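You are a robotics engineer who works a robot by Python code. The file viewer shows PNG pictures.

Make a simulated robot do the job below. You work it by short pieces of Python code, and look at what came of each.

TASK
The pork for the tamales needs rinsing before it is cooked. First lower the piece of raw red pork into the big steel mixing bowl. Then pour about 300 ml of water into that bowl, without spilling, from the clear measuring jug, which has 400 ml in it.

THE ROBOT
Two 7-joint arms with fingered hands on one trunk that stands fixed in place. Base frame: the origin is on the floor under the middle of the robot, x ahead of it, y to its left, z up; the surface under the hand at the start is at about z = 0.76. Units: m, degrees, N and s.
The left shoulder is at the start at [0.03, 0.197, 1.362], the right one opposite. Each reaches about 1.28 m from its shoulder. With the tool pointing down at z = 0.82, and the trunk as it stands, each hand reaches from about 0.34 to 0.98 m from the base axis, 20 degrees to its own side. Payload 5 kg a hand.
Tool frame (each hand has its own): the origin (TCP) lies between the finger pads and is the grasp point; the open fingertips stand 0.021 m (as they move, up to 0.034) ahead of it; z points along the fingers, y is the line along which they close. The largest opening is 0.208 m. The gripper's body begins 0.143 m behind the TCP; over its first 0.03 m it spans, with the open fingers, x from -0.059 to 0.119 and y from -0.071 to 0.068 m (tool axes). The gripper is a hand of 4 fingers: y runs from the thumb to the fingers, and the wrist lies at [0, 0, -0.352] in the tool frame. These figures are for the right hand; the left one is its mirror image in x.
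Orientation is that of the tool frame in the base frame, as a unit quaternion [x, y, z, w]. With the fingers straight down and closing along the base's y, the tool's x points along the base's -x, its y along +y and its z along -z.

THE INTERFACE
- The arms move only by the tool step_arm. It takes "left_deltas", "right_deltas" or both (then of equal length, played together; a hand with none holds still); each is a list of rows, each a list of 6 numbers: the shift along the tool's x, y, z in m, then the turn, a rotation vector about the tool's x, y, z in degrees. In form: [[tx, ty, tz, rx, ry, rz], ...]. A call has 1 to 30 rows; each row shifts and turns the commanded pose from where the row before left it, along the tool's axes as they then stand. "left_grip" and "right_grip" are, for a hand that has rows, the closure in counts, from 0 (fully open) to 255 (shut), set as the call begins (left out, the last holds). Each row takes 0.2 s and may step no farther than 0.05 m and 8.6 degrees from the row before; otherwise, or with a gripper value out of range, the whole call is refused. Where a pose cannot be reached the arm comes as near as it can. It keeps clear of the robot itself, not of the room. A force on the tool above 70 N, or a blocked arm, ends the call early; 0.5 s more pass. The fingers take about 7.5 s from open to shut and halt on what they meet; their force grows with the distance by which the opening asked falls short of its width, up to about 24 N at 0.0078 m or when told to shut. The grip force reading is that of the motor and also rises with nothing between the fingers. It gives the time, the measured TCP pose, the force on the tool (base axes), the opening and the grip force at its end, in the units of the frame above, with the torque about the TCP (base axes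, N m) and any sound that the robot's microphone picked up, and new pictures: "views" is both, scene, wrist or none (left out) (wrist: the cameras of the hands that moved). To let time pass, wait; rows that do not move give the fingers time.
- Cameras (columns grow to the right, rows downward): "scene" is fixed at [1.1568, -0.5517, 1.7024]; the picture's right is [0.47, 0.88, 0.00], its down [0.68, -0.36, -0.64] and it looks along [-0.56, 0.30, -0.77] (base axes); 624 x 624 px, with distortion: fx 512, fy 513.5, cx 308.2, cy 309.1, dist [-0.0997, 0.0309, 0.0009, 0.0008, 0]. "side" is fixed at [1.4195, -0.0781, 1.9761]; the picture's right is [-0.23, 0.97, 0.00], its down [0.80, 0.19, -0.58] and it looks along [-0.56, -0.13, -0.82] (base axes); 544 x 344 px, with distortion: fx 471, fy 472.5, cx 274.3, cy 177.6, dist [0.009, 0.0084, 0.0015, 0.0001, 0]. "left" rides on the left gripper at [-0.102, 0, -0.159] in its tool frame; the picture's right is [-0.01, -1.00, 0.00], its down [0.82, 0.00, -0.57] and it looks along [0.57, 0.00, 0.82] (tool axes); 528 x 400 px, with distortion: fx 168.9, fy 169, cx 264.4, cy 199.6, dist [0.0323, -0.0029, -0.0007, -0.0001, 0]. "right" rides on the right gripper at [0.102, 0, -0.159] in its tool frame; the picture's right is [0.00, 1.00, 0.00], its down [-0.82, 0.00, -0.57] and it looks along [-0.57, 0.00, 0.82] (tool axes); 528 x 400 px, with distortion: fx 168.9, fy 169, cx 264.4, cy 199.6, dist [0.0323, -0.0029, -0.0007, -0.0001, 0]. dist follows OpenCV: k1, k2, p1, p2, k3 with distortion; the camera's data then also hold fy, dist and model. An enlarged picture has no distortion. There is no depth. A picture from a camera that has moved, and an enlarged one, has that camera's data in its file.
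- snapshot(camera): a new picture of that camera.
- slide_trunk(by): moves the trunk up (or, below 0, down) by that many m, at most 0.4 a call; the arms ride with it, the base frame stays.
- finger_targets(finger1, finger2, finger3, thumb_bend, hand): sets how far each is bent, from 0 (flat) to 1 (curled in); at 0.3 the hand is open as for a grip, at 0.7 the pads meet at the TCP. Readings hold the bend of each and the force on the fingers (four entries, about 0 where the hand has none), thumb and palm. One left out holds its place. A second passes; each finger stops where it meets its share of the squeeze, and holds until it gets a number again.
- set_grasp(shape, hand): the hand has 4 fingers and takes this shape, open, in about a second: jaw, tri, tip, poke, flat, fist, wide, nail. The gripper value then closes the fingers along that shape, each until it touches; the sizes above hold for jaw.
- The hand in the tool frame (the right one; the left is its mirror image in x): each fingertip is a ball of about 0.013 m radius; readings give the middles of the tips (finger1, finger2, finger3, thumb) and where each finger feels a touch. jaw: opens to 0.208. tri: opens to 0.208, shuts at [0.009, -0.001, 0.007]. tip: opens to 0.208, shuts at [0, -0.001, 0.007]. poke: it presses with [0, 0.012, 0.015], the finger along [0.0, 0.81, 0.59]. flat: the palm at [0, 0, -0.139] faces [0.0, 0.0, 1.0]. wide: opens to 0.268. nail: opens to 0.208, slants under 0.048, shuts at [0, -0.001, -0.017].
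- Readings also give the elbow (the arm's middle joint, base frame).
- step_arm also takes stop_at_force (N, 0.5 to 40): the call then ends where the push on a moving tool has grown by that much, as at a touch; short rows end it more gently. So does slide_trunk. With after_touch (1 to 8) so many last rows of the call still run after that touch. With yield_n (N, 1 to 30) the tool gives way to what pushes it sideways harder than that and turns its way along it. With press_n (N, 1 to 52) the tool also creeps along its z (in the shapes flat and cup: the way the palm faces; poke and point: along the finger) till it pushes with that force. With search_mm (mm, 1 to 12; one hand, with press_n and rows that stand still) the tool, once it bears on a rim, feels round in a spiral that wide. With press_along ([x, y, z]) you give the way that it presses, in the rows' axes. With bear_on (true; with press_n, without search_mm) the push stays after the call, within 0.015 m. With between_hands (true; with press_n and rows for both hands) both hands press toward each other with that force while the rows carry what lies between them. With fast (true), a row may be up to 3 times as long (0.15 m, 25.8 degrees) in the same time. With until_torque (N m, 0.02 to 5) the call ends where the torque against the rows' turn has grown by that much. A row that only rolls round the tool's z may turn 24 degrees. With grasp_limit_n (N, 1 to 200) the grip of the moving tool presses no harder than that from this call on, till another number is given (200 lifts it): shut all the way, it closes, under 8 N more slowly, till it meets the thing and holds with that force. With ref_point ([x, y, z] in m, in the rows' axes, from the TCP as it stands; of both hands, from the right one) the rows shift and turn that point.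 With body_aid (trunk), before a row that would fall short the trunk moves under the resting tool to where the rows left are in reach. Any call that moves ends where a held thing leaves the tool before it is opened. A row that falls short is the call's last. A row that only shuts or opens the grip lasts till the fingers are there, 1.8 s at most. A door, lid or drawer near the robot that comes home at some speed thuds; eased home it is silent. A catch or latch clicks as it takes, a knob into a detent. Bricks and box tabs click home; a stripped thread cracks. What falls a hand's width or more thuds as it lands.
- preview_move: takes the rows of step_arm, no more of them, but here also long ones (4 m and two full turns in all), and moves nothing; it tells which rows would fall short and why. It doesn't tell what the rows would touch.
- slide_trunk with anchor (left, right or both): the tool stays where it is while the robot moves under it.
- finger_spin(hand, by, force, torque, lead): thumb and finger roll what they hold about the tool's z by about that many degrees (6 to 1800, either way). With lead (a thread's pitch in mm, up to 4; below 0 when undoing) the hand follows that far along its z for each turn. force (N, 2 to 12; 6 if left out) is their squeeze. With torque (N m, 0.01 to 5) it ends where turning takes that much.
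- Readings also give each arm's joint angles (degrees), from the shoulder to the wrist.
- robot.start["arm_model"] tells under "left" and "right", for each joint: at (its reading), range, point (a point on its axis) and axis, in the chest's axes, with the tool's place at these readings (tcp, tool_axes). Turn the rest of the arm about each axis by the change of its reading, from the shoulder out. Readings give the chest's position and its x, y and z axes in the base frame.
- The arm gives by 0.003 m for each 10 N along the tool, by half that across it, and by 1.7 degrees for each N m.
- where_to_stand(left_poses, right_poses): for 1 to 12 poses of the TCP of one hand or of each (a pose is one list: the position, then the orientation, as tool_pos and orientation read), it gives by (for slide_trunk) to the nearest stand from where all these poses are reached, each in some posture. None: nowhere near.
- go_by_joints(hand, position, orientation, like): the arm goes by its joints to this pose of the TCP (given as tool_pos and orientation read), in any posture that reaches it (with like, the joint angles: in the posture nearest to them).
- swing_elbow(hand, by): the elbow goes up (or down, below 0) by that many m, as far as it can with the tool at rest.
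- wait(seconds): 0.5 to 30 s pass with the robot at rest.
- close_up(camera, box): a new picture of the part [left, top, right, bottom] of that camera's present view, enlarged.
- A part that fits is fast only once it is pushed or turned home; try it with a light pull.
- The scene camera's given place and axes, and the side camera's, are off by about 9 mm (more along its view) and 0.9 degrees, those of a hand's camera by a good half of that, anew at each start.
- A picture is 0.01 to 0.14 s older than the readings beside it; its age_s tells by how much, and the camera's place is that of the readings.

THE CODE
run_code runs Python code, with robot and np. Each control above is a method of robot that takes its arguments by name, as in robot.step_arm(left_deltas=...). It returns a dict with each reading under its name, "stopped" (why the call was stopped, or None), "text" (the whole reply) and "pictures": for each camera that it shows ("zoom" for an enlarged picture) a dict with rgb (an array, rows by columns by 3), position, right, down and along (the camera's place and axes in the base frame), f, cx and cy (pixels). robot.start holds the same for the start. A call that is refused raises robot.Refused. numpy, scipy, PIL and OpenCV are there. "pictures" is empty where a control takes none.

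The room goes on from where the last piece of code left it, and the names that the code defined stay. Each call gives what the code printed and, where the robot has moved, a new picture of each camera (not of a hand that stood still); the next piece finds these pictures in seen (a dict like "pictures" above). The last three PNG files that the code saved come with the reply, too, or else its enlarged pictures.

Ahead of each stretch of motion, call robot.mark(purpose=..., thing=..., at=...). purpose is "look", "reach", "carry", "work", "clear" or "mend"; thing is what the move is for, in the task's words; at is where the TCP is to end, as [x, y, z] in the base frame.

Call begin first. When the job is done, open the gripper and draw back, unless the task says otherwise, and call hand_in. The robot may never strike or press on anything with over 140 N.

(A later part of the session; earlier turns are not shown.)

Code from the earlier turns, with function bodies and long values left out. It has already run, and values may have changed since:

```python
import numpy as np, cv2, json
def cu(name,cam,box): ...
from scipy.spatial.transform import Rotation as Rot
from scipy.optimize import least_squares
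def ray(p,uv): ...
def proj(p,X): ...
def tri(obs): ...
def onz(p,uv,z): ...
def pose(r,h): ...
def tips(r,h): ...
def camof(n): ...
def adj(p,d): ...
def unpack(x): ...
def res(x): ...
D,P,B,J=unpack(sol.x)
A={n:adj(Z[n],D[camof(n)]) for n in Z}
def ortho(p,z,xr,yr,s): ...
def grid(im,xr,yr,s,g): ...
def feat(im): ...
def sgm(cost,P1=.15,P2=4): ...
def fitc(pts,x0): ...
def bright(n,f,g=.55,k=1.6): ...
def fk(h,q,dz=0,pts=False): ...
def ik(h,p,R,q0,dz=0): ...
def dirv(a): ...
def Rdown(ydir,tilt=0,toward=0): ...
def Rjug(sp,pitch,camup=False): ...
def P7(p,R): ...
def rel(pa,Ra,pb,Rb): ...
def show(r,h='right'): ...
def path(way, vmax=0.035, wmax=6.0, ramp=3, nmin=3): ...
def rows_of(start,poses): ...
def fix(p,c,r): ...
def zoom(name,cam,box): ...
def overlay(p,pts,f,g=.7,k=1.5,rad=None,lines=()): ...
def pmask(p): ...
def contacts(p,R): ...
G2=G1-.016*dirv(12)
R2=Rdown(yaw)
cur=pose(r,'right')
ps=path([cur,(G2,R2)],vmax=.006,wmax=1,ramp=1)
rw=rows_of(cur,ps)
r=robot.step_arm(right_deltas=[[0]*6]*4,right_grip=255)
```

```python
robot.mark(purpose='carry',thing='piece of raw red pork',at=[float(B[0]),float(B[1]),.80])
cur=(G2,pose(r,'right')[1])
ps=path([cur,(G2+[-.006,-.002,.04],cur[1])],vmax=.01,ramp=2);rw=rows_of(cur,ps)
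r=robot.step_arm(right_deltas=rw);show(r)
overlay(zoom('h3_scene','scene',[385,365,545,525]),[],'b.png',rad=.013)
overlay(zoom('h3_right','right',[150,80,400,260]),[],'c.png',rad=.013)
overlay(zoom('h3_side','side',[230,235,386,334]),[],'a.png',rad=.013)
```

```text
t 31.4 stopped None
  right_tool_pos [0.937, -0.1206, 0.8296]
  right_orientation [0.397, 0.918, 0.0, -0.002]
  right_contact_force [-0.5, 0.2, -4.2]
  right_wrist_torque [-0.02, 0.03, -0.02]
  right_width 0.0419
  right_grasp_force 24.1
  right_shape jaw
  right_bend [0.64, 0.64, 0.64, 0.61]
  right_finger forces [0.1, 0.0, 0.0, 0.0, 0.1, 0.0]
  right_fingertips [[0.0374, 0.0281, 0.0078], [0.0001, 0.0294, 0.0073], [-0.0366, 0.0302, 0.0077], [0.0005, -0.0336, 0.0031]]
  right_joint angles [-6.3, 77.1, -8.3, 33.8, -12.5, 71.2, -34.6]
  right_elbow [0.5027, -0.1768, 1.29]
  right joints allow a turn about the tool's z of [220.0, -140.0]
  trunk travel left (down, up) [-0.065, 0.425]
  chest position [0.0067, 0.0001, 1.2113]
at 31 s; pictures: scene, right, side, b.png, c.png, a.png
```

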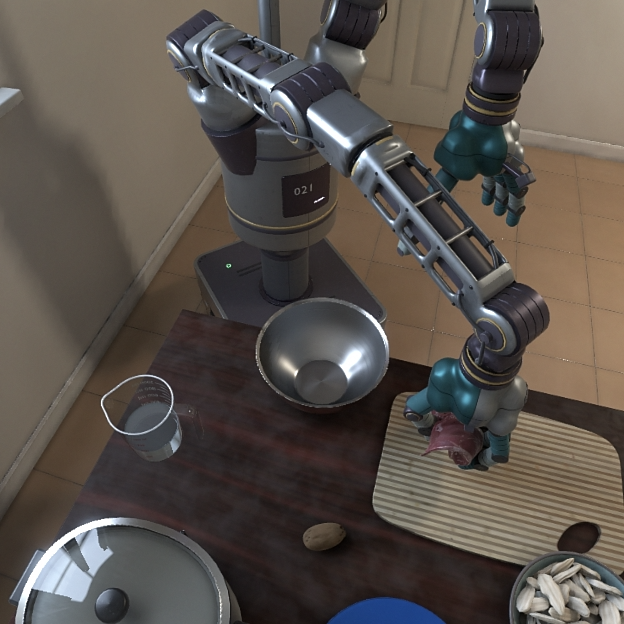

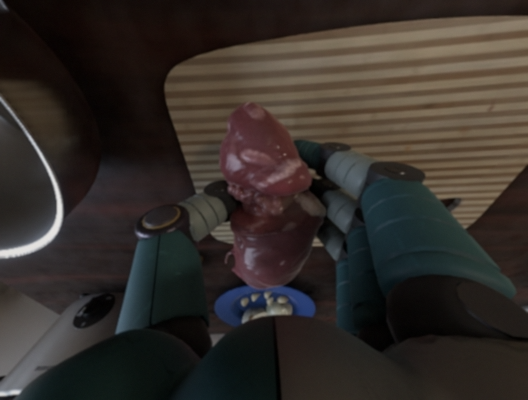

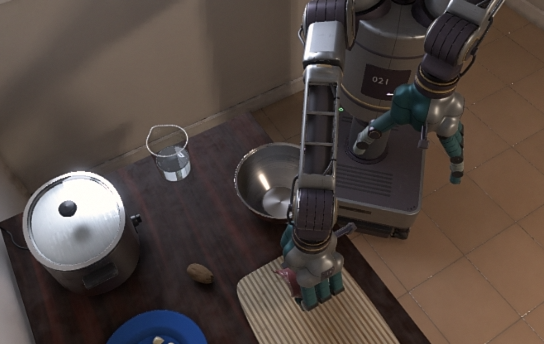

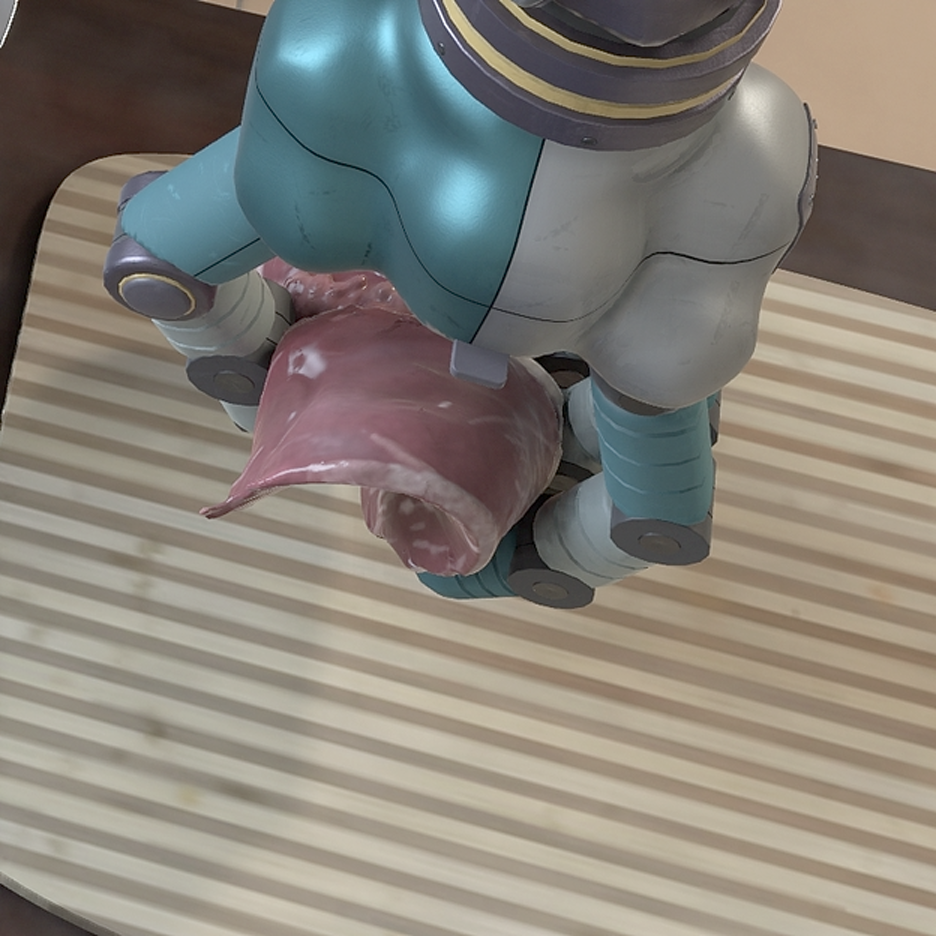

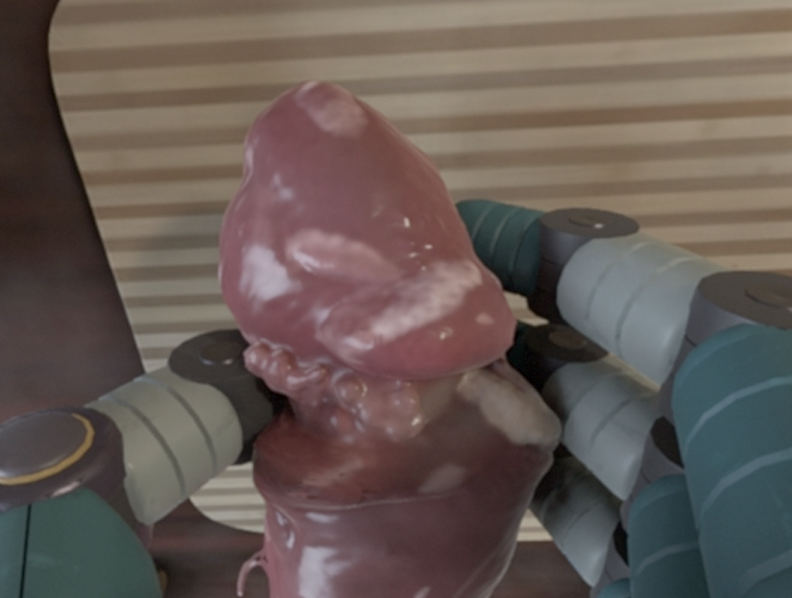

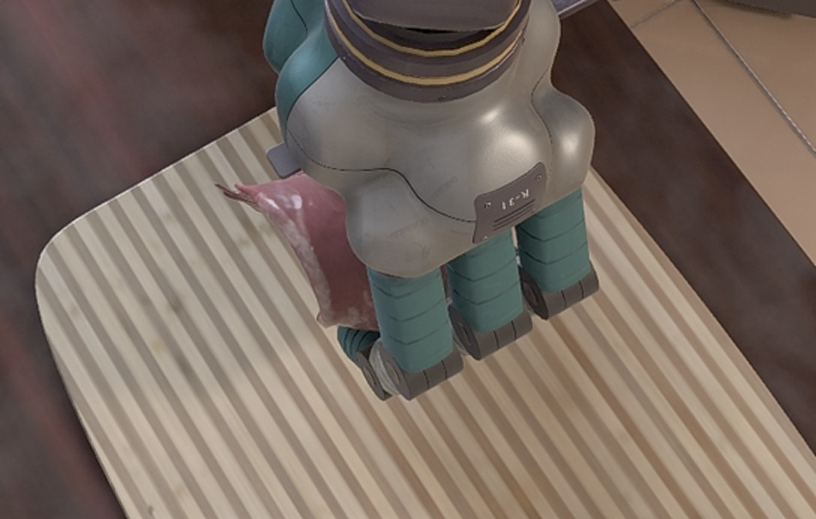

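```python
def onplane(p,uv,X0,n):
    o,d=ray(p,uv);return o+d*((X0-o)@n)/(d@n)
def tooljoint(p,uv,pz,xo):
    X=onplane(p,np.array(uv)/1.5,pz[0]+pz[1].apply([xo,0,0]),pz[1].apply([1,0,0]));return pz[1].inv().apply(X-pz[0])[1:]
pz=pose(r,'right')
print('now .030',[tooljoint(A['h3_scene'],uv,pz,xo) for uv,xo in(((658,543),-.0504),((548,588),-.0476),((157,295),-.016),((228,381),-.016))])
zoom('tmp_scene','scene',[385,380,545,540])
pz=(np.array([0.9461,-0.1168,0.7921]),Rot.from_quat([0.395,0.919,0.003,0.002]))
print('.056',[tooljoint(A['tmp_scene'],uv,pz,xo) for uv,xo in(((697,526),-.0504),((616,581),-.0476),((137,267),-.016),((188,350),-.016))])
print('.069',[tooljoint(A['tmp_scene'],uv,pz,xo) for uv,xo in(((714,526),-.0504),((647,587),-.0476),((123,259),-.016),((153,338),-.016))])
overlay(zoom('b2_right','right',[0,20,200,290]),[],'a.png',g=.45,k=2)
overlay(zoom('b2_left','left',[340,0,528,200]),[],'b.png',g=.5,k=2)
overlay(A['bowl_scene'],[],'c.png',g=.45,k=1.5)
```

```text
now .030 [array([ 0.0736, -0.0654]), array([ 0.0554, -0.0112]), array([-0.0815, -0.0666]), array([-0.052 , -0.0251])]
.056 [array([ 0.0856, -0.0716]), array([ 0.0769, -0.0138]), array([-0.0906, -0.0718]), array([-0.067 , -0.0261])]
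.069 [array([ 0.0896, -0.0746]), array([ 0.0859, -0.0158]), array([-0.0955, -0.0745]), array([-0.0789, -0.0276])]
at 31 s; pictures: a.png, b.png, c.png
```

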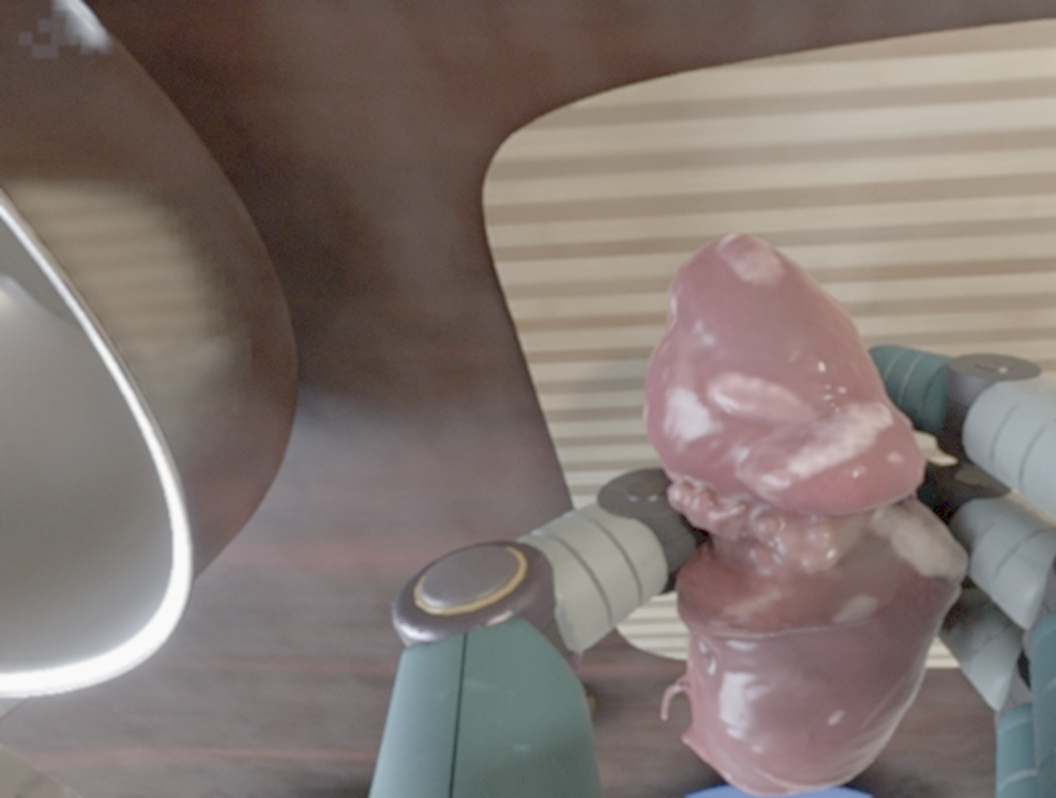

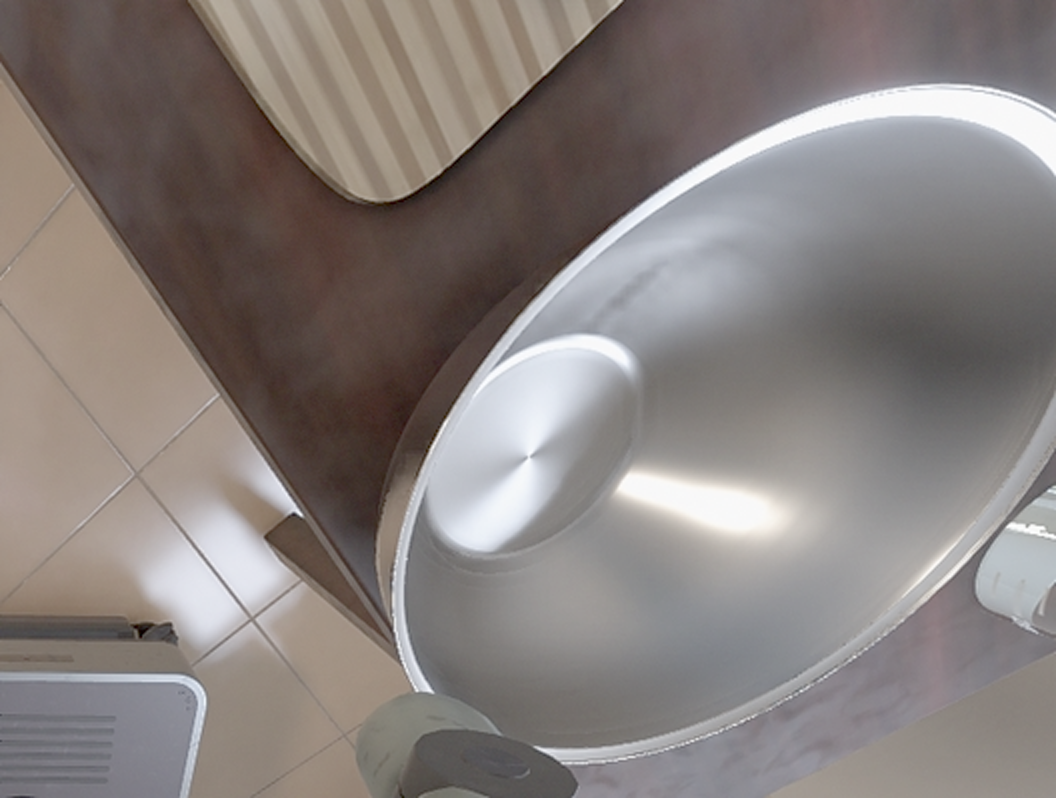

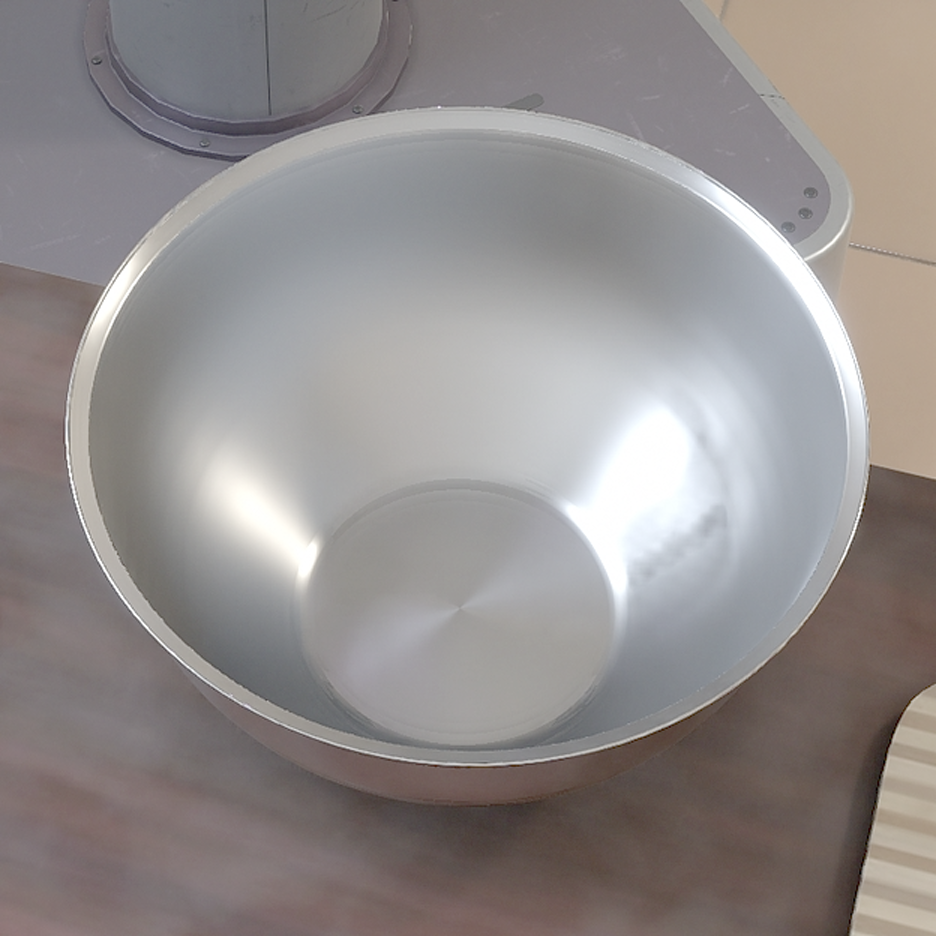

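```python
sil=[('b2_right',2,[(130,55),(185,130),(240,205),(280,290),(298,375),(287,450),(255,510),(215,555)]),('b2_left',2,[(520,285),(460,340),(415,410),(385,490),(377,560)]),('bowl_scene',1.5,[(230,722),(300,768),(380,797),(470,806),(560,795),(640,762),(700,720)])]
zp=np.arange(.76,.885,.005);prof=np.full(len(zp),9.)
for n,k,l in sil:
    pr=np.min([[np.linalg.norm(onz(A[n],np.array(uv)/k,z)[:2]-B[:2]) for z in zp] for uv in l],0);print(n,np.round(pr,3));prof=np.minimum(prof,pr)
print([np.linalg.norm(onz(A['bowl_scene'],np.array(uv)/1.5,.879)[:2]-B[:2]) for uv in((90,430),(848,440),(460,129))])
prof=np.minimum(prof,.123)-.002
FY=[.030,.056,.069,.085]
def handpts(t):
    I=lambda v:np.interp(t,FY,v);o=[]
    th=np.linspace(0,2*np.pi,24)
    for y,z,rad,x in((I([.0736,.0856,.0896,.093]),I([-.0654,-.0716,-.0746,-.077]),.016,.051),(I([.0554,.0769,.0859,.097]),I([-.0112,-.0138,-.0158,-.019]),.0145,.048),(t,.008,.014,.043),
       (-I([.0815,.0906,.0955,.099]),I([-.0666,-.0718,-.0745,-.077]),.019,.016),(-I([.052,.067,.0789,.09]),-.026,.016,.016),(-t-.002,.006,.016,.005)):
        o.append(np.c_[np.full(24,x),y+rad*np.cos(th),z+rad*np.sin(th)])
    return np.vstack(o)
def clear(t,z,off):
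    h=handpts(t);zz=z-h[:,2];rr=np.hypot(h[:,0],h[:,1]+off)
    c=np.where(zz>.885,1,np.interp(zz,zp,prof)-rr);return min(c.min(),zz.min()-.761)
for t in(.03,.04,.05,.06,.065,.07,.075):
    print(t,[(z,)+max((round(float(clear(t,z,o)),3),o) for o in(0,-.002,-.004,-.006,-.008,-.01)) for z in(.79,.8,.81,.82,.83,.84)])
```

```text
b2_right [0.058 0.062 0.067 0.071 0.075 0.08  0.084 0.088 0.093 0.097 0.102 0.106 0.108 0.11  0.112 0.113 0.115 0.116 0.117 0.118 0.119 0.121 0.123 0.126
 0.13 ]
b2_left [0.076 0.078 0.081 0.084 0.087 0.089 0.092 0.095 0.098 0.1   0.103 0.105 0.108 0.11  0.112 0.114 0.117 0.119 0.121 0.124 0.126 0.128 0.131 0.133
 0.136]
bowl_scene [0.078 0.081 0.084 0.086 0.089 0.092 0.094 0.097 0.1   0.102 0.105 0.107 0.109 0.111 0.113 0.115 0.116 0.118 0.12  0.122 0.124 0.126 0.128 0.13
 0.132]
[np.float64(0.12318314893964803), np.float64(0.12384570415339029), np.float64(0.12323088154353477)]
0.03 [(0.79, 0.006, -0.006), (0.8, 0.013, -0.004), (0.81, 0.018, 0), (0.82, 0.018, 0), (0.83, 0.022, 0), (0.84, 0.038, -0.01)]
0.04 [(0.79, 0.002, -0.008), (0.8, 0.008, -0.004), (0.81, 0.014, -0.002), (0.82, 0.015, -0.002), (0.83, 0.022, -0.002), (0.84, 0.032, -0.01)]
0.05 [(0.79, -0.004, -0.008), (0.8, 0.003, -0.006), (0.81, 0.009, -0.004), (0.82, 0.012, -0.002), (0.83, 0.019, -0.006), (0.84, 0.025, -0.01)]
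0.06 [(0.79, -0.012, -0.006), (0.8, -0.004, -0.004), (0.81, 0.004, -0.004), (0.82, 0.009, -0.004), (0.83, 0.013, -0.006), (0.84, 0.018, -0.01)]
0.065 [(0.79, -0.016, -0.004), (0.8, -0.008, -0.004), (0.81, 0.001, -0.004), (0.82, 0.006, -0.004), (0.83, 0.013, -0.01), (0.84, 0.015, -0.01)]
0.07 [(0.79, -0.02, -0.004), (0.8, -0.012, -0.004), (0.81, -0.003, -0.004), (0.82, 0.003, -0.004), (0.83, 0.009, -0.008), (0.84, 0.011, -0.008)]
0.075 [(0.79, -0.025, -0.004), (0.8, -0.017, -0.004), (0.81, -0.008, -0.004), (0.82, 0.0, -0.004), (0.83, 0.005, -0.006), (0.84, 0.008, -0.008)]
at 31 s; pictures: none, as the robot has not moved
```

```python
cur=pose(r,'right');Rb=Rdown(43);Bc=np.r_[B[:2],0]-.004*dirv(43)
way=[cur,(np.array([.905,-.136,.915]),Rb),(np.array([.80,-.187,.95]),Rb),(np.array([.70,-.237,.935]),Rb),(Bc+[0,0,.88],Rb),(Bc+[0,0,.796],Rb)]
ps=path(way,vmax=.03,ramp=5);rw=rows_of(cur,ps)
pv=robot.preview_move(right_deltas=rw)['text'];print(len(rw),pv)
robot.mark(purpose='carry',thing='piece of raw red pork',at=[float(v) for v in ps[-1][0]])
r=robot.step_arm(right_deltas=rw);show(r);print(ps[-1][0])
overlay(zoom('h4_scene','scene',[245,270,405,430]),[],'b.png')
overlay(zoom('h4_right','right',[110,50,420,285]),[],'c.png')
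```

```text
21 every row is in reach
right fingertips at the last pose, as now bent (base frame): [[0.67, -0.204, 0.788], [0.696, -0.23, 0.788], [0.722, -0.257, 0.787], [0.651, -0.272, 0.792]]
t 36.9 stopped None
  right_tool_pos [0.6739, -0.2514, 0.7958]
  right_orientation [0.397, 0.918, 0.0, 0.001]
  right_contact_force [-0.3, 0.2, -4.5]
  right_wrist_torque [0.02, 0.04, -0.02]
  right_width 0.0156
  right_grasp_force 24.2
  right_shape jaw
  right_bend [0.69, 0.69, 0.7, 0.66]
  right_finger forces [0.0, 0.0, 0.0, 0.0, 0.0, 0.0]
  right_fingertips [[0.0369, 0.015, 0.0088], [0.0003, 0.0164, 0.0068], [-0.0365, 0.0127, 0.0073], [0.0004, -0.0176, 0.0005]]
  right_joint angles [-3.7, 45.7, -13.4, 102.3, -19.9, 32.1, -31.9]
  right_elbow [0.3994, -0.2856, 1.5054]
  right joints allow a turn about the tool's z of [270.0, -170.0]
  trunk travel left (down, up) [-0.065, 0.425]
  chest position [0.005, -0.0011, 1.2113]
[ 0.6736 -0.2501  0.796 ]
at 37 s; pictures: scene, right, side, b.png, c.png
```

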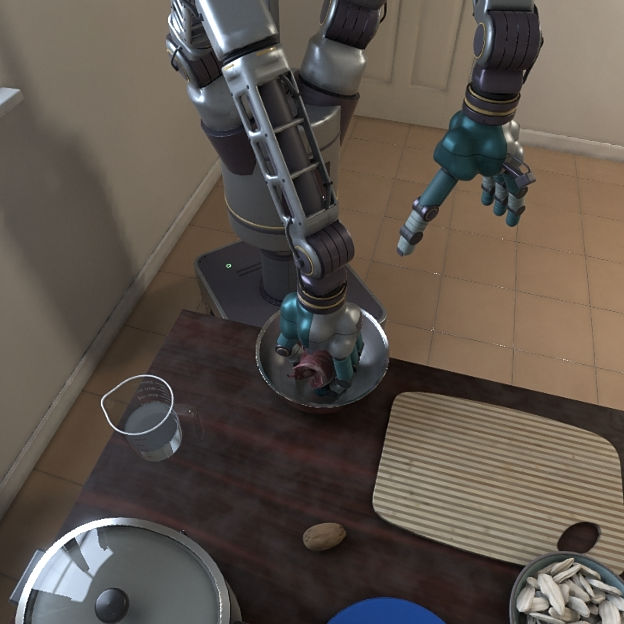

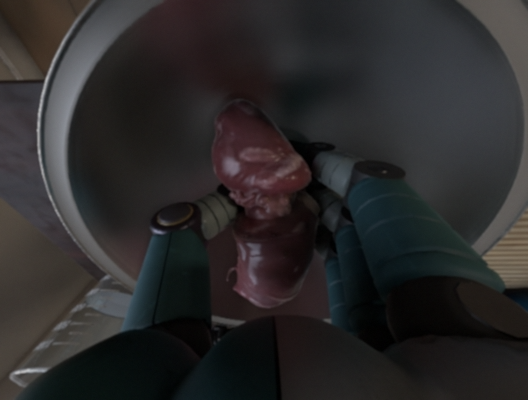

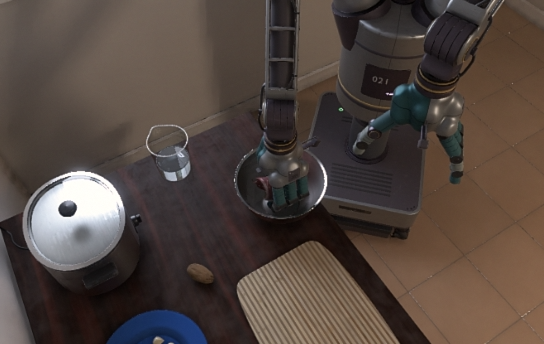

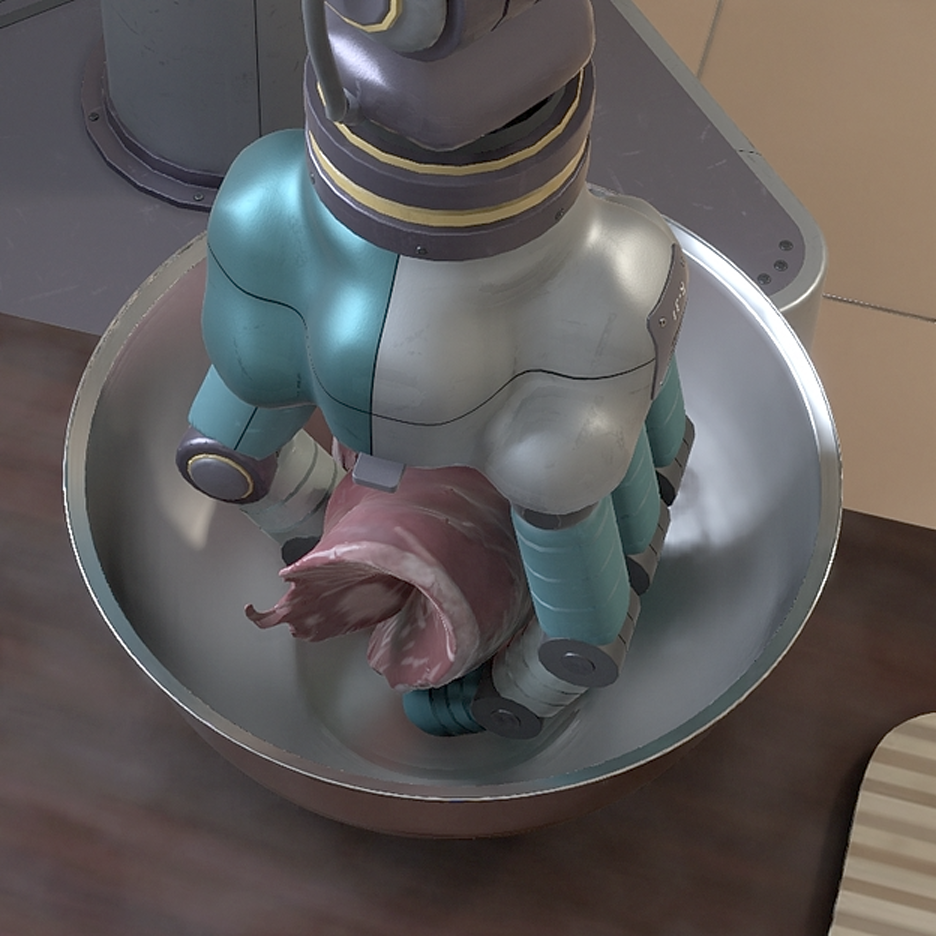

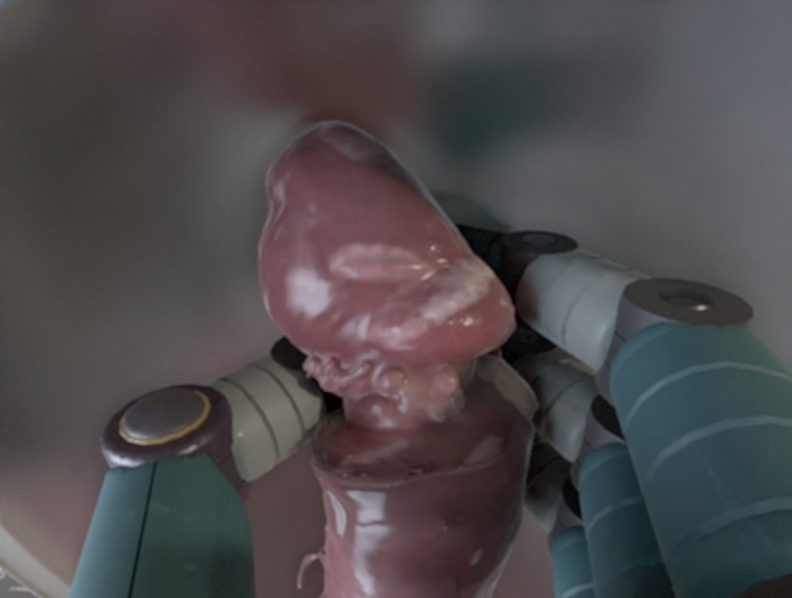

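```python
robot.mark(purpose='clear',thing='piece of raw red pork',at=[float(Bc[0]),float(Bc[1]),.95])
rw=[[0]*6]*8+[[0,0,-.001,0,0,0],[0,0,-.0015,0,0,0],[0,0,-.002,0,0,0],[0,0,-.0025,0,0,0],[0,0,-.003,0,0,0],[0,0,-.003,0,0,0]]
r=robot.step_arm(right_deltas=rw,right_grip=142);show(r)
overlay(zoom('h4_scene','scene',[245,270,405,430]),[],'b.png')
overlay(zoom('h4_right','right',[110,50,420,285]),[],'c.png')
```

```text
t 41.1 stopped None
  right_tool_pos [0.674, -0.2498, 0.8083]
  right_orientation [0.397, 0.918, 0.001, 0.0]
  right_contact_force [-0.8, 0.8, -1.8]
  right_wrist_torque [0.03, 0.0, 0.02]
  right_width 0.0896
  right_grasp_force 0.8
  right_shape jaw
  right_bend [0.53, 0.53, 0.52, 0.53]
  right_finger forces [0.0, 0.1, 0.0, 0.0, 0.6, 0.0]
  right_fingertips [[0.0371, 0.0561, 0.009], [-0.0004, 0.0564, 0.0081], [-0.0364, 0.06, 0.0088], [0.0, -0.061, 0.0064]]
  right_touch [None, None, None, [-0.0029, -0.068, 0.0234]]
  right_joint angles [-4.0, 44.4, -13.2, 102.8, -19.8, 32.9, -32.0]
  right_elbow [0.3947, -0.2892, 1.5135]
  right joints allow a turn about the tool's z of [270.0, -170.0]
  trunk travel left (down, up) [-0.065, 0.425]
  chest position [0.0047, -0.0011, 1.2113]
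at 41 s; pictures: scene, right, side, b.png, c.png
```

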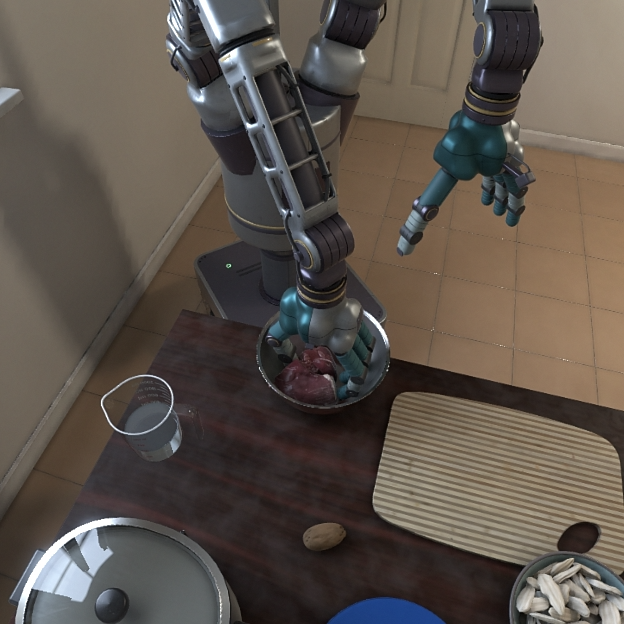

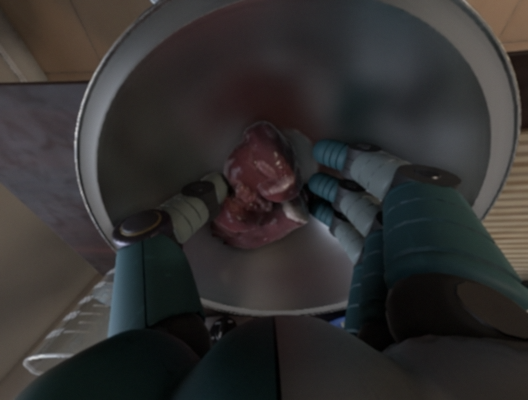

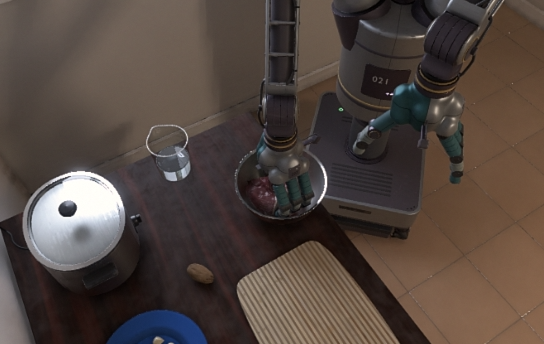

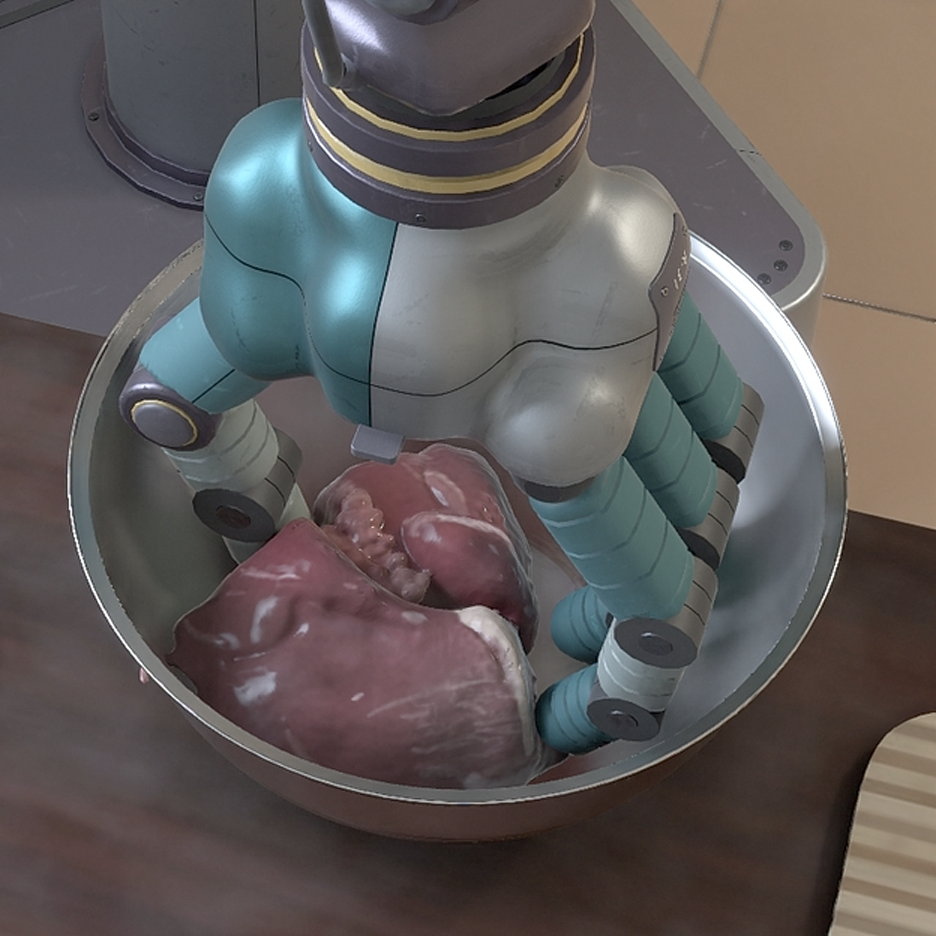

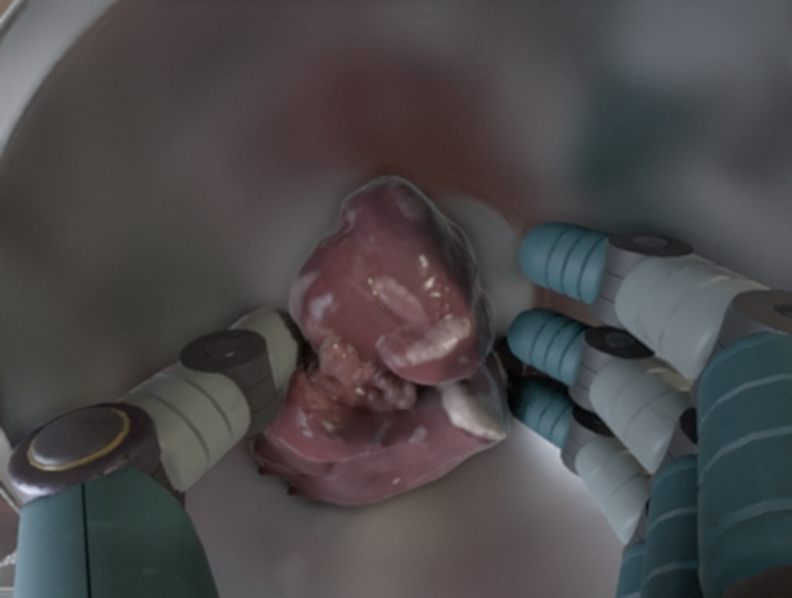

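```python
rw=[[0,0,-d,0,0,0] for d in(.003,.004,.004,.004,.005,.006,.009,.013,.017,.018,.014,.007)]
r=robot.step_arm(right_deltas=rw,right_grip=100);show(r)
overlay(zoom('h4_scene','scene',[245,270,405,430]),[],'b.png')
overlay(zoom('h4_right','right',[110,10,420,245]),[],'c.png')
```

```text
t 43.9 stopped None
  right_tool_pos [0.6735, -0.2495, 0.9128]
  right_orientation [0.397, 0.918, 0.0, 0.0]
  right_contact_force [0.3, -0.1, -0.5]
  right_wrist_torque [0.02, 0.03, 0.01]
  right_width 0.1263
  right_grasp_force 0.1
  right_shape jaw
  right_bend [0.46, 0.46, 0.46, 0.46]
  right_finger forces [0.0, 0.0, 0.0, 0.1, 0.1, 0.0]
  right_fingertips [[0.0384, 0.0762, 0.0083], [0.0001, 0.0763, 0.0093], [-0.0369, 0.0756, 0.008], [-0.0001, -0.0785, 0.0064]]
  right_joint angles [-7.6, 35.5, -13.6, 102.7, -18.2, 42.5, -33.2]
  right_elbow [0.3404, -0.291, 1.5685]
  right joints allow a turn about the tool's z of [270.0, -160.0]
  trunk travel left (down, up) [-0.065, 0.425]
  chest position [0.0045, -0.001, 1.211]
at 44 s; pictures: scene, right, side, b.png, c.png
```

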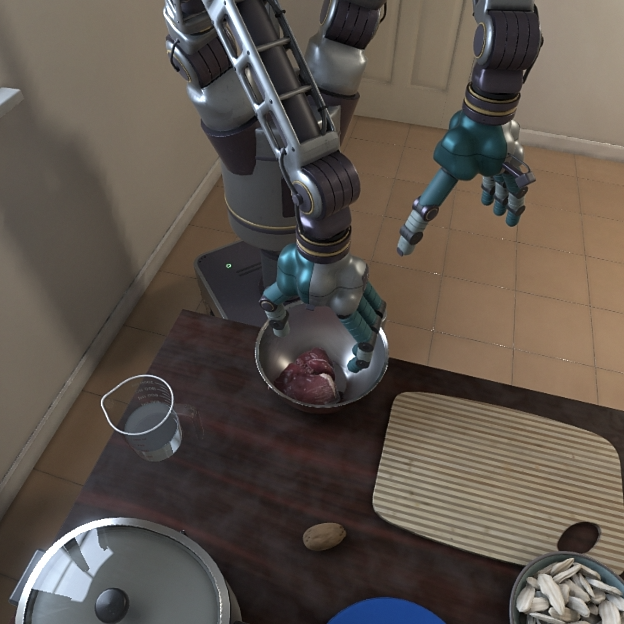

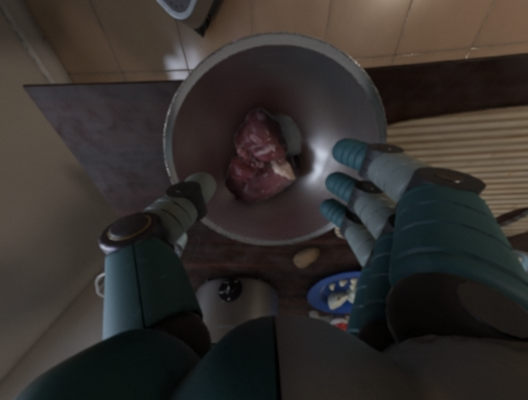

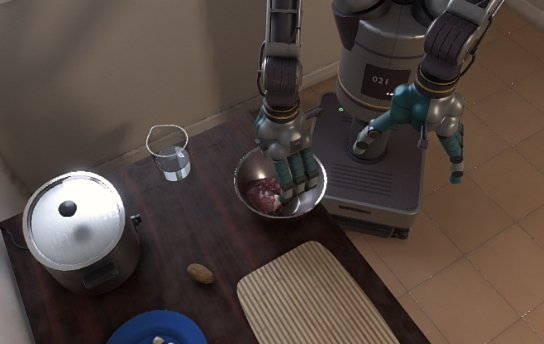

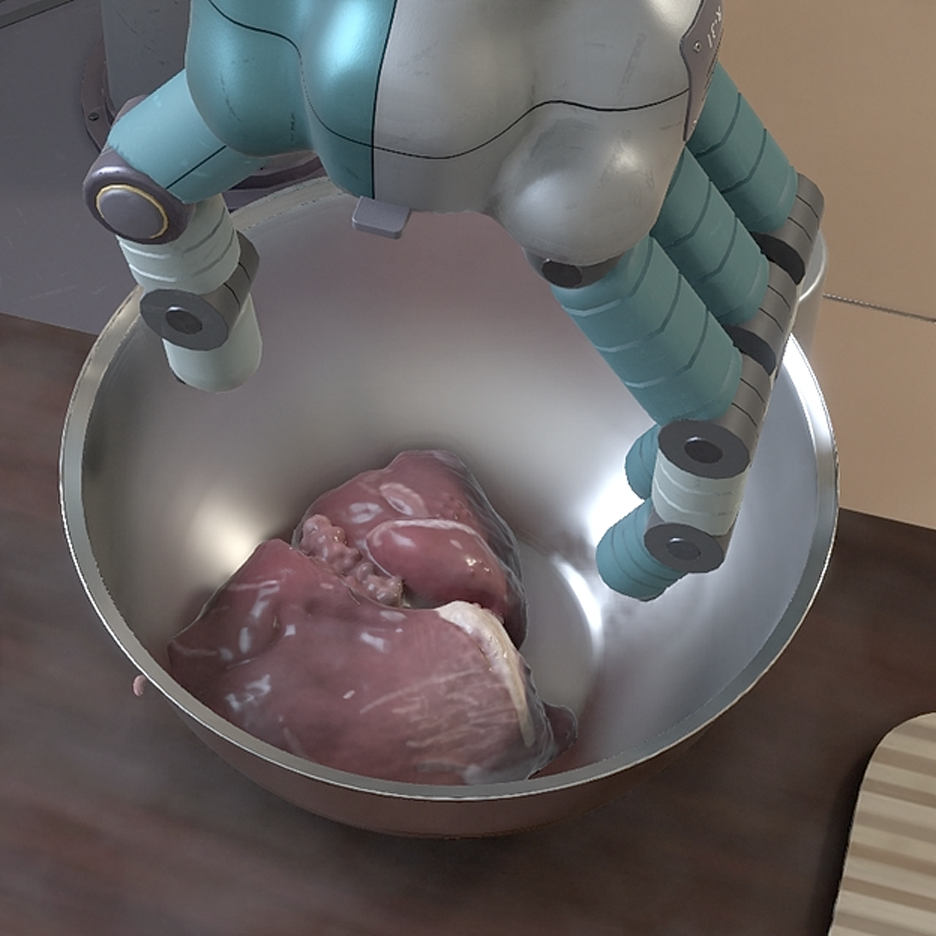

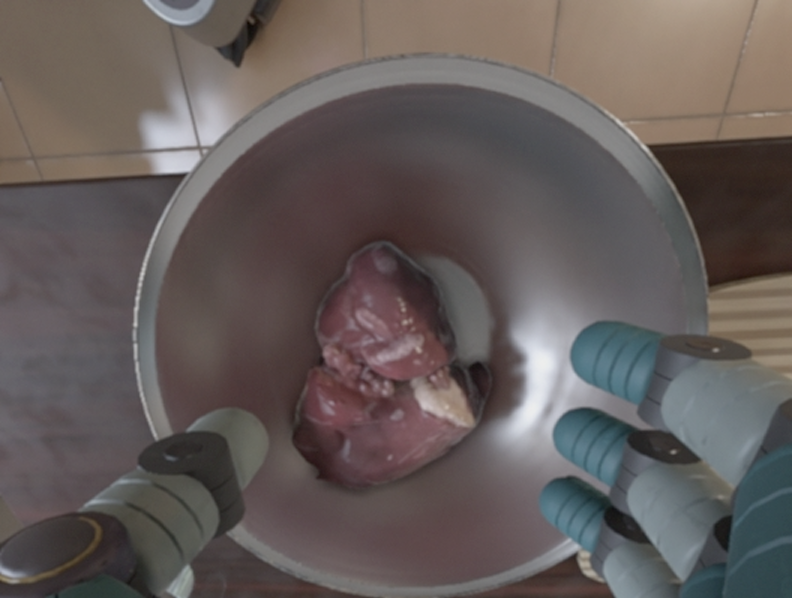

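```python
B2=least_squares(lambda c:[np.linalg.norm(onz(A['h4_scene'],np.array(uv)/1.5,B[2])[:2]-c)-B[3] for uv in((59,480),(840,480),(450,801),(140,672),(760,684),(100,338))],B[:2]).x;print('bowl',B2)
SP=-124.;ZT=.757
# jug frame: x toward the spout, z up, origin at the bottom's middle
g=np.stack(np.meshgrid(np.arange(-.07,.0705,.001),np.arange(-.06,.0605,.001),np.arange(.0085,.149,.001),indexing='ij'),-1).reshape(-1,3)
rin=lambda h:.047+(h-.008)*(.0105/.141)
JV=g[np.hypot(g[:,0],g[:,1])<rin(g[:,2])];print('to water line',(JV[:,2]<.8185-ZT).sum()*1e-3,'full',len(JV)*1e-3)
def vol(th,lip):
    u=np.array([-np.sin(np.radians(th)),0,np.cos(np.radians(th))]);return (JV@u<np.array(lip)@u).sum()*1e-3
for th in range(46,84,2): print(th,round(vol(th,[.0575,0,.149])),round(vol(th,[.069,0,.149])),round(vol(th,[.069,0,.145])))
PH=30;Rj=Rjug(SP,PH);Gj=np.r_[J[:2],.827]-Rj.apply([0,0,.007])
def body(t):
    h=handpts(t);h=np.vstack([h,h*[-1,1,1]])
    box=np.array([[x,y,z] for x in(-.063,0,.063) for y in(-.075,0,.075) for z in(-.135,-.18,-.22)]+[[x,y,z] for x in(.09,.125) for y in(-.016,.016) for z in(-.14,-.18)]+[[.055*np.cos(a),.055*np.sin(a),z] for a in np.arange(8)*np.pi/4 for z in(-.26,-.3,-.35,-.4)])
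    return np.vstack([h,box])
def dbowl(X):
    rr=np.linalg.norm(X[:,:2]-B2,axis=1);return np.hypot(np.maximum(rr-.13,0),np.maximum(X[:,2]-.883,0)).min()
cur=pose(r,'right');F=dirv(SP)
pre=(Gj-.075*F+[0,0,.06],Rjug(SP,38))
way=[cur,(np.array([.685,-.31,.955]),Rdown(22,8,-80)),(np.array([.705,-.45,.95]),Rdown(-22,36,-115)),pre]
ps=path(way,vmax=.04,wmax=7.5);rw=rows_of(cur,ps);ps2=path([pre,(Gj,Rj)],vmax=.02)
for p,R in ps+ps2:
    X=p+R.apply(body(.1));print(p,round(dbowl(X),3),round(X[:,2].min(),3),round(np.linalg.norm(X[:,:2]-[.954,-.718],axis=1).min(),3),round(np.hypot(np.maximum(np.linalg.norm(X[:,:2]-J[:2],axis=1)-.06,0),np.maximum(X[:,2]-.908,0)).min(),3))
print(len(rw),robot.preview_move(right_deltas=rows_of(cur,ps+ps2))['text'])
```

```text
bowl [ 0.6769 -0.2488]
to water line 399.54900000000004 full 1213.3410000000001
46 660 556 521
48 625 514 480
50 587 470 436
52 547 423 391
54 504 376 347
56 459 331 304
58 414 287 263
60 371 246 224
62 329 207 188
64 288 171 154
66 249 137 123
68 212 107 95
70 177 79 70
72 145 55 48
74 115 35 29
76 87 19 15
78 62 7 5
80 40 1 0
82 21 0 0
[ 0.6742 -0.2527  0.9158] 0.01 0.893 0.472 0.209
[ 0.6761 -0.2623  0.9251] 0.018 0.901 0.47 0.205
[ 0.6793 -0.2784  0.9399] 0.031 0.914 0.464 0.2
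[ 0.683  -0.2981  0.9525] 0.041 0.924 0.448 0.194
[ 0.6864 -0.3182  0.955 ] 0.04 0.923 0.419 0.186
[ 0.69   -0.3368  0.9548] 0.037 0.92 0.389 0.179
[ 0.6937 -0.3544  0.9545] 0.034 0.917 0.36 0.172
[ 0.6972 -0.3719  0.954 ] 0.035 0.914 0.332 0.164
[ 0.7004 -0.3902  0.9533] 0.049 0.911 0.307 0.155
[ 0.703  -0.4102  0.9523] 0.061 0.908 0.283 0.136
[ 0.7046 -0.433   0.9511] 0.067 0.906 0.259 0.116
[ 0.7043 -0.4598  0.9477] 0.073 0.901 0.238 0.098
[ 0.6974 -0.4897  0.928 ] 0.06 0.881 0.224 0.071
[ 0.6895 -0.5135  0.9071] 0.025 0.86 0.218 0.05
[ 0.6847 -0.5278  0.8946] 0.02 0.847 0.217 0.041
[ 0.6831 -0.5326  0.8905] 0.024 0.843 0.215 0.038
[ 0.6817 -0.5347  0.8885] 0.025 0.841 0.215 0.037
[ 0.6775 -0.5409  0.8825] 0.021 0.835 0.215 0.034
[ 0.6705 -0.5513  0.8725] 0.019 0.825 0.214 0.03
[ 0.6621 -0.5637  0.8605] 0.021 0.813 0.215 0.027
[ 0.6537 -0.5761  0.8485] 0.009 0.8 0.217 0.024
[ 0.6467 -0.5865  0.8385] 0.011 0.79 0.218 0.019
[ 0.6425 -0.5927  0.8325] 0.006 0.784 0.219 0.017
[ 0.6411 -0.5948  0.8305] 0.003 0.782 0.219 0.016
16 every row is in reach
right fingertips at the last pose, as now bent (base frame): [[0.711, -0.628, 0.794], [0.7, -0.645, 0.826], [0.69, -0.659, 0.858], [0.573, -0.555, 0.827]]
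at 44 s; pictures: scene, side
```

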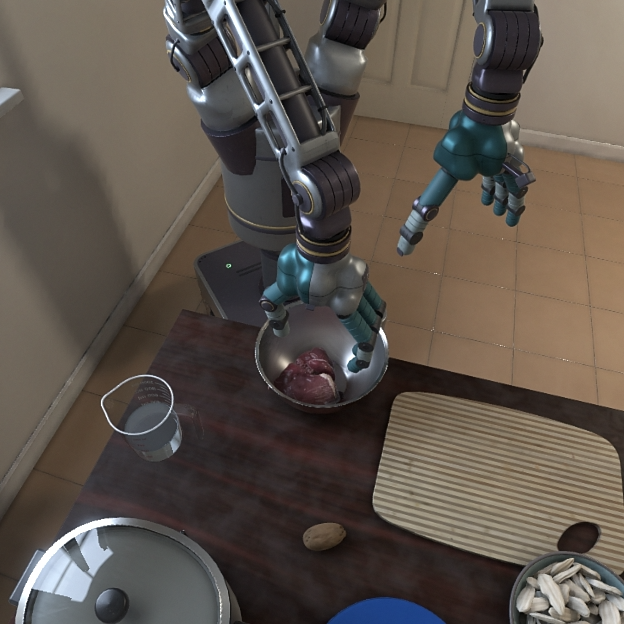

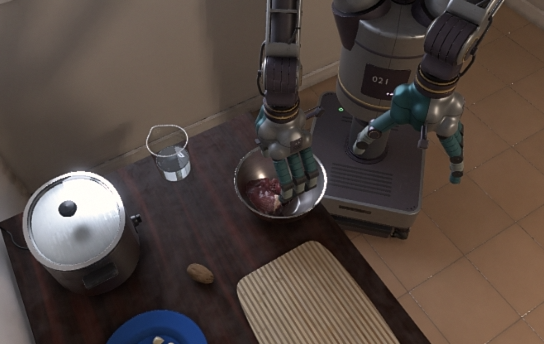

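```python
PH=36;Rj=Rjug(SP,PH);Gj=np.r_[J[:2],.827]-Rj.apply([0,0,.007])
pre=(Gj-.06*F+[0,0,.05],Rjug(SP,41))
way=[cur,(np.array([.684,-.30,.962]),Rdown(26,7,-80)),(np.array([.705,-.45,.955]),Rdown(-22,34,-115)),pre]
ps=path(way,vmax=.04,wmax=7.5);rw=rows_of(cur,ps);ps2=path([pre,(Gj,Rj)],vmax=.02)
print([round(float(dbowl(p+R.apply(body(.1)))),3) for p,R in ps+ps2])
pv=robot.preview_move(right_deltas=rows_of(cur,ps+ps2))['text'];print(pv)
robot.mark(purpose='reach',thing='clear measuring jug',at=[float(v) for v in Gj])
assert pv.startswith('every')
r=robot.step_arm(right_deltas=rw,right_grip=55);show(r);print(pre[0],pre[1].as_quat())
def circ(c,rad,z): a=np.linspace(0,2*np.pi,73);return np.c_[c[0]+rad*np.cos(a),c[1]+rad*np.sin(a),np.full(73,z)]
L=[circ(J,J[3],J[2]),circ(J,.051,.8185),circ(J,.047,.765)]
overlay(zoom('j5_right','right',[120,70,410,290]),[],'c.png',lines=L)
overlay(zoom('j5_scene','scene',[85,310,285,510]),tips(r,'right'),'b.png',rad=.013)
```

```text
[0.012, 0.023, 0.041, 0.049, 0.045, 0.042, 0.039, 0.042, 0.056, 0.066, 0.072, 0.077, 0.057, 0.027, 0.025, 0.029, 0.028, 0.025, 0.026, 0.028, 0.021, 0.022, 0.023]
every row is in reach
right fingertips at the last pose, as now bent (base frame): [[0.713, -0.626, 0.797], [0.7, -0.644, 0.826], [0.688, -0.662, 0.856], [0.573, -0.555, 0.827]]
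t 47.7 stopped None
  right_tool_pos [0.6738, -0.5465, 0.8819]
  right_orientation [0.805, 0.426, -0.364, 0.195]
  right_contact_force [0.3, 1.4, 0.8]
  right_wrist_torque [0.03, -0.02, 0.02]
  right_width 0.162
  right_grasp_force 0.0
  right_shape jaw
  right_bend [0.39, 0.39, 0.39, 0.39]
  right_finger forces [0.0, 0.0, 0.0, 0.0, 0.0, 0.1]
  right_fingertips [[0.0365, 0.0937, 0.0081], [-0.0002, 0.0943, 0.0095], [-0.037, 0.0939, 0.0078], [0.0001, -0.0967, 0.0047]]
  right_joint angles [-12.9, 69.1, -46.9, 70.1, -22.3, 69.4, 35.7]
  right_elbow [0.4805, -0.1782, 1.37]
  right joints allow a turn about the tool's z of [180.0, -220.0]
  trunk travel left (down, up) [-0.065, 0.425]
  chest position [0.0051, -0.001, 1.211]
[ 0.6744 -0.5454  0.8811] [ 0.8034  0.4272 -0.3662  0.1947]
at 48 s; pictures: scene, right, side, c.png, b.png
```

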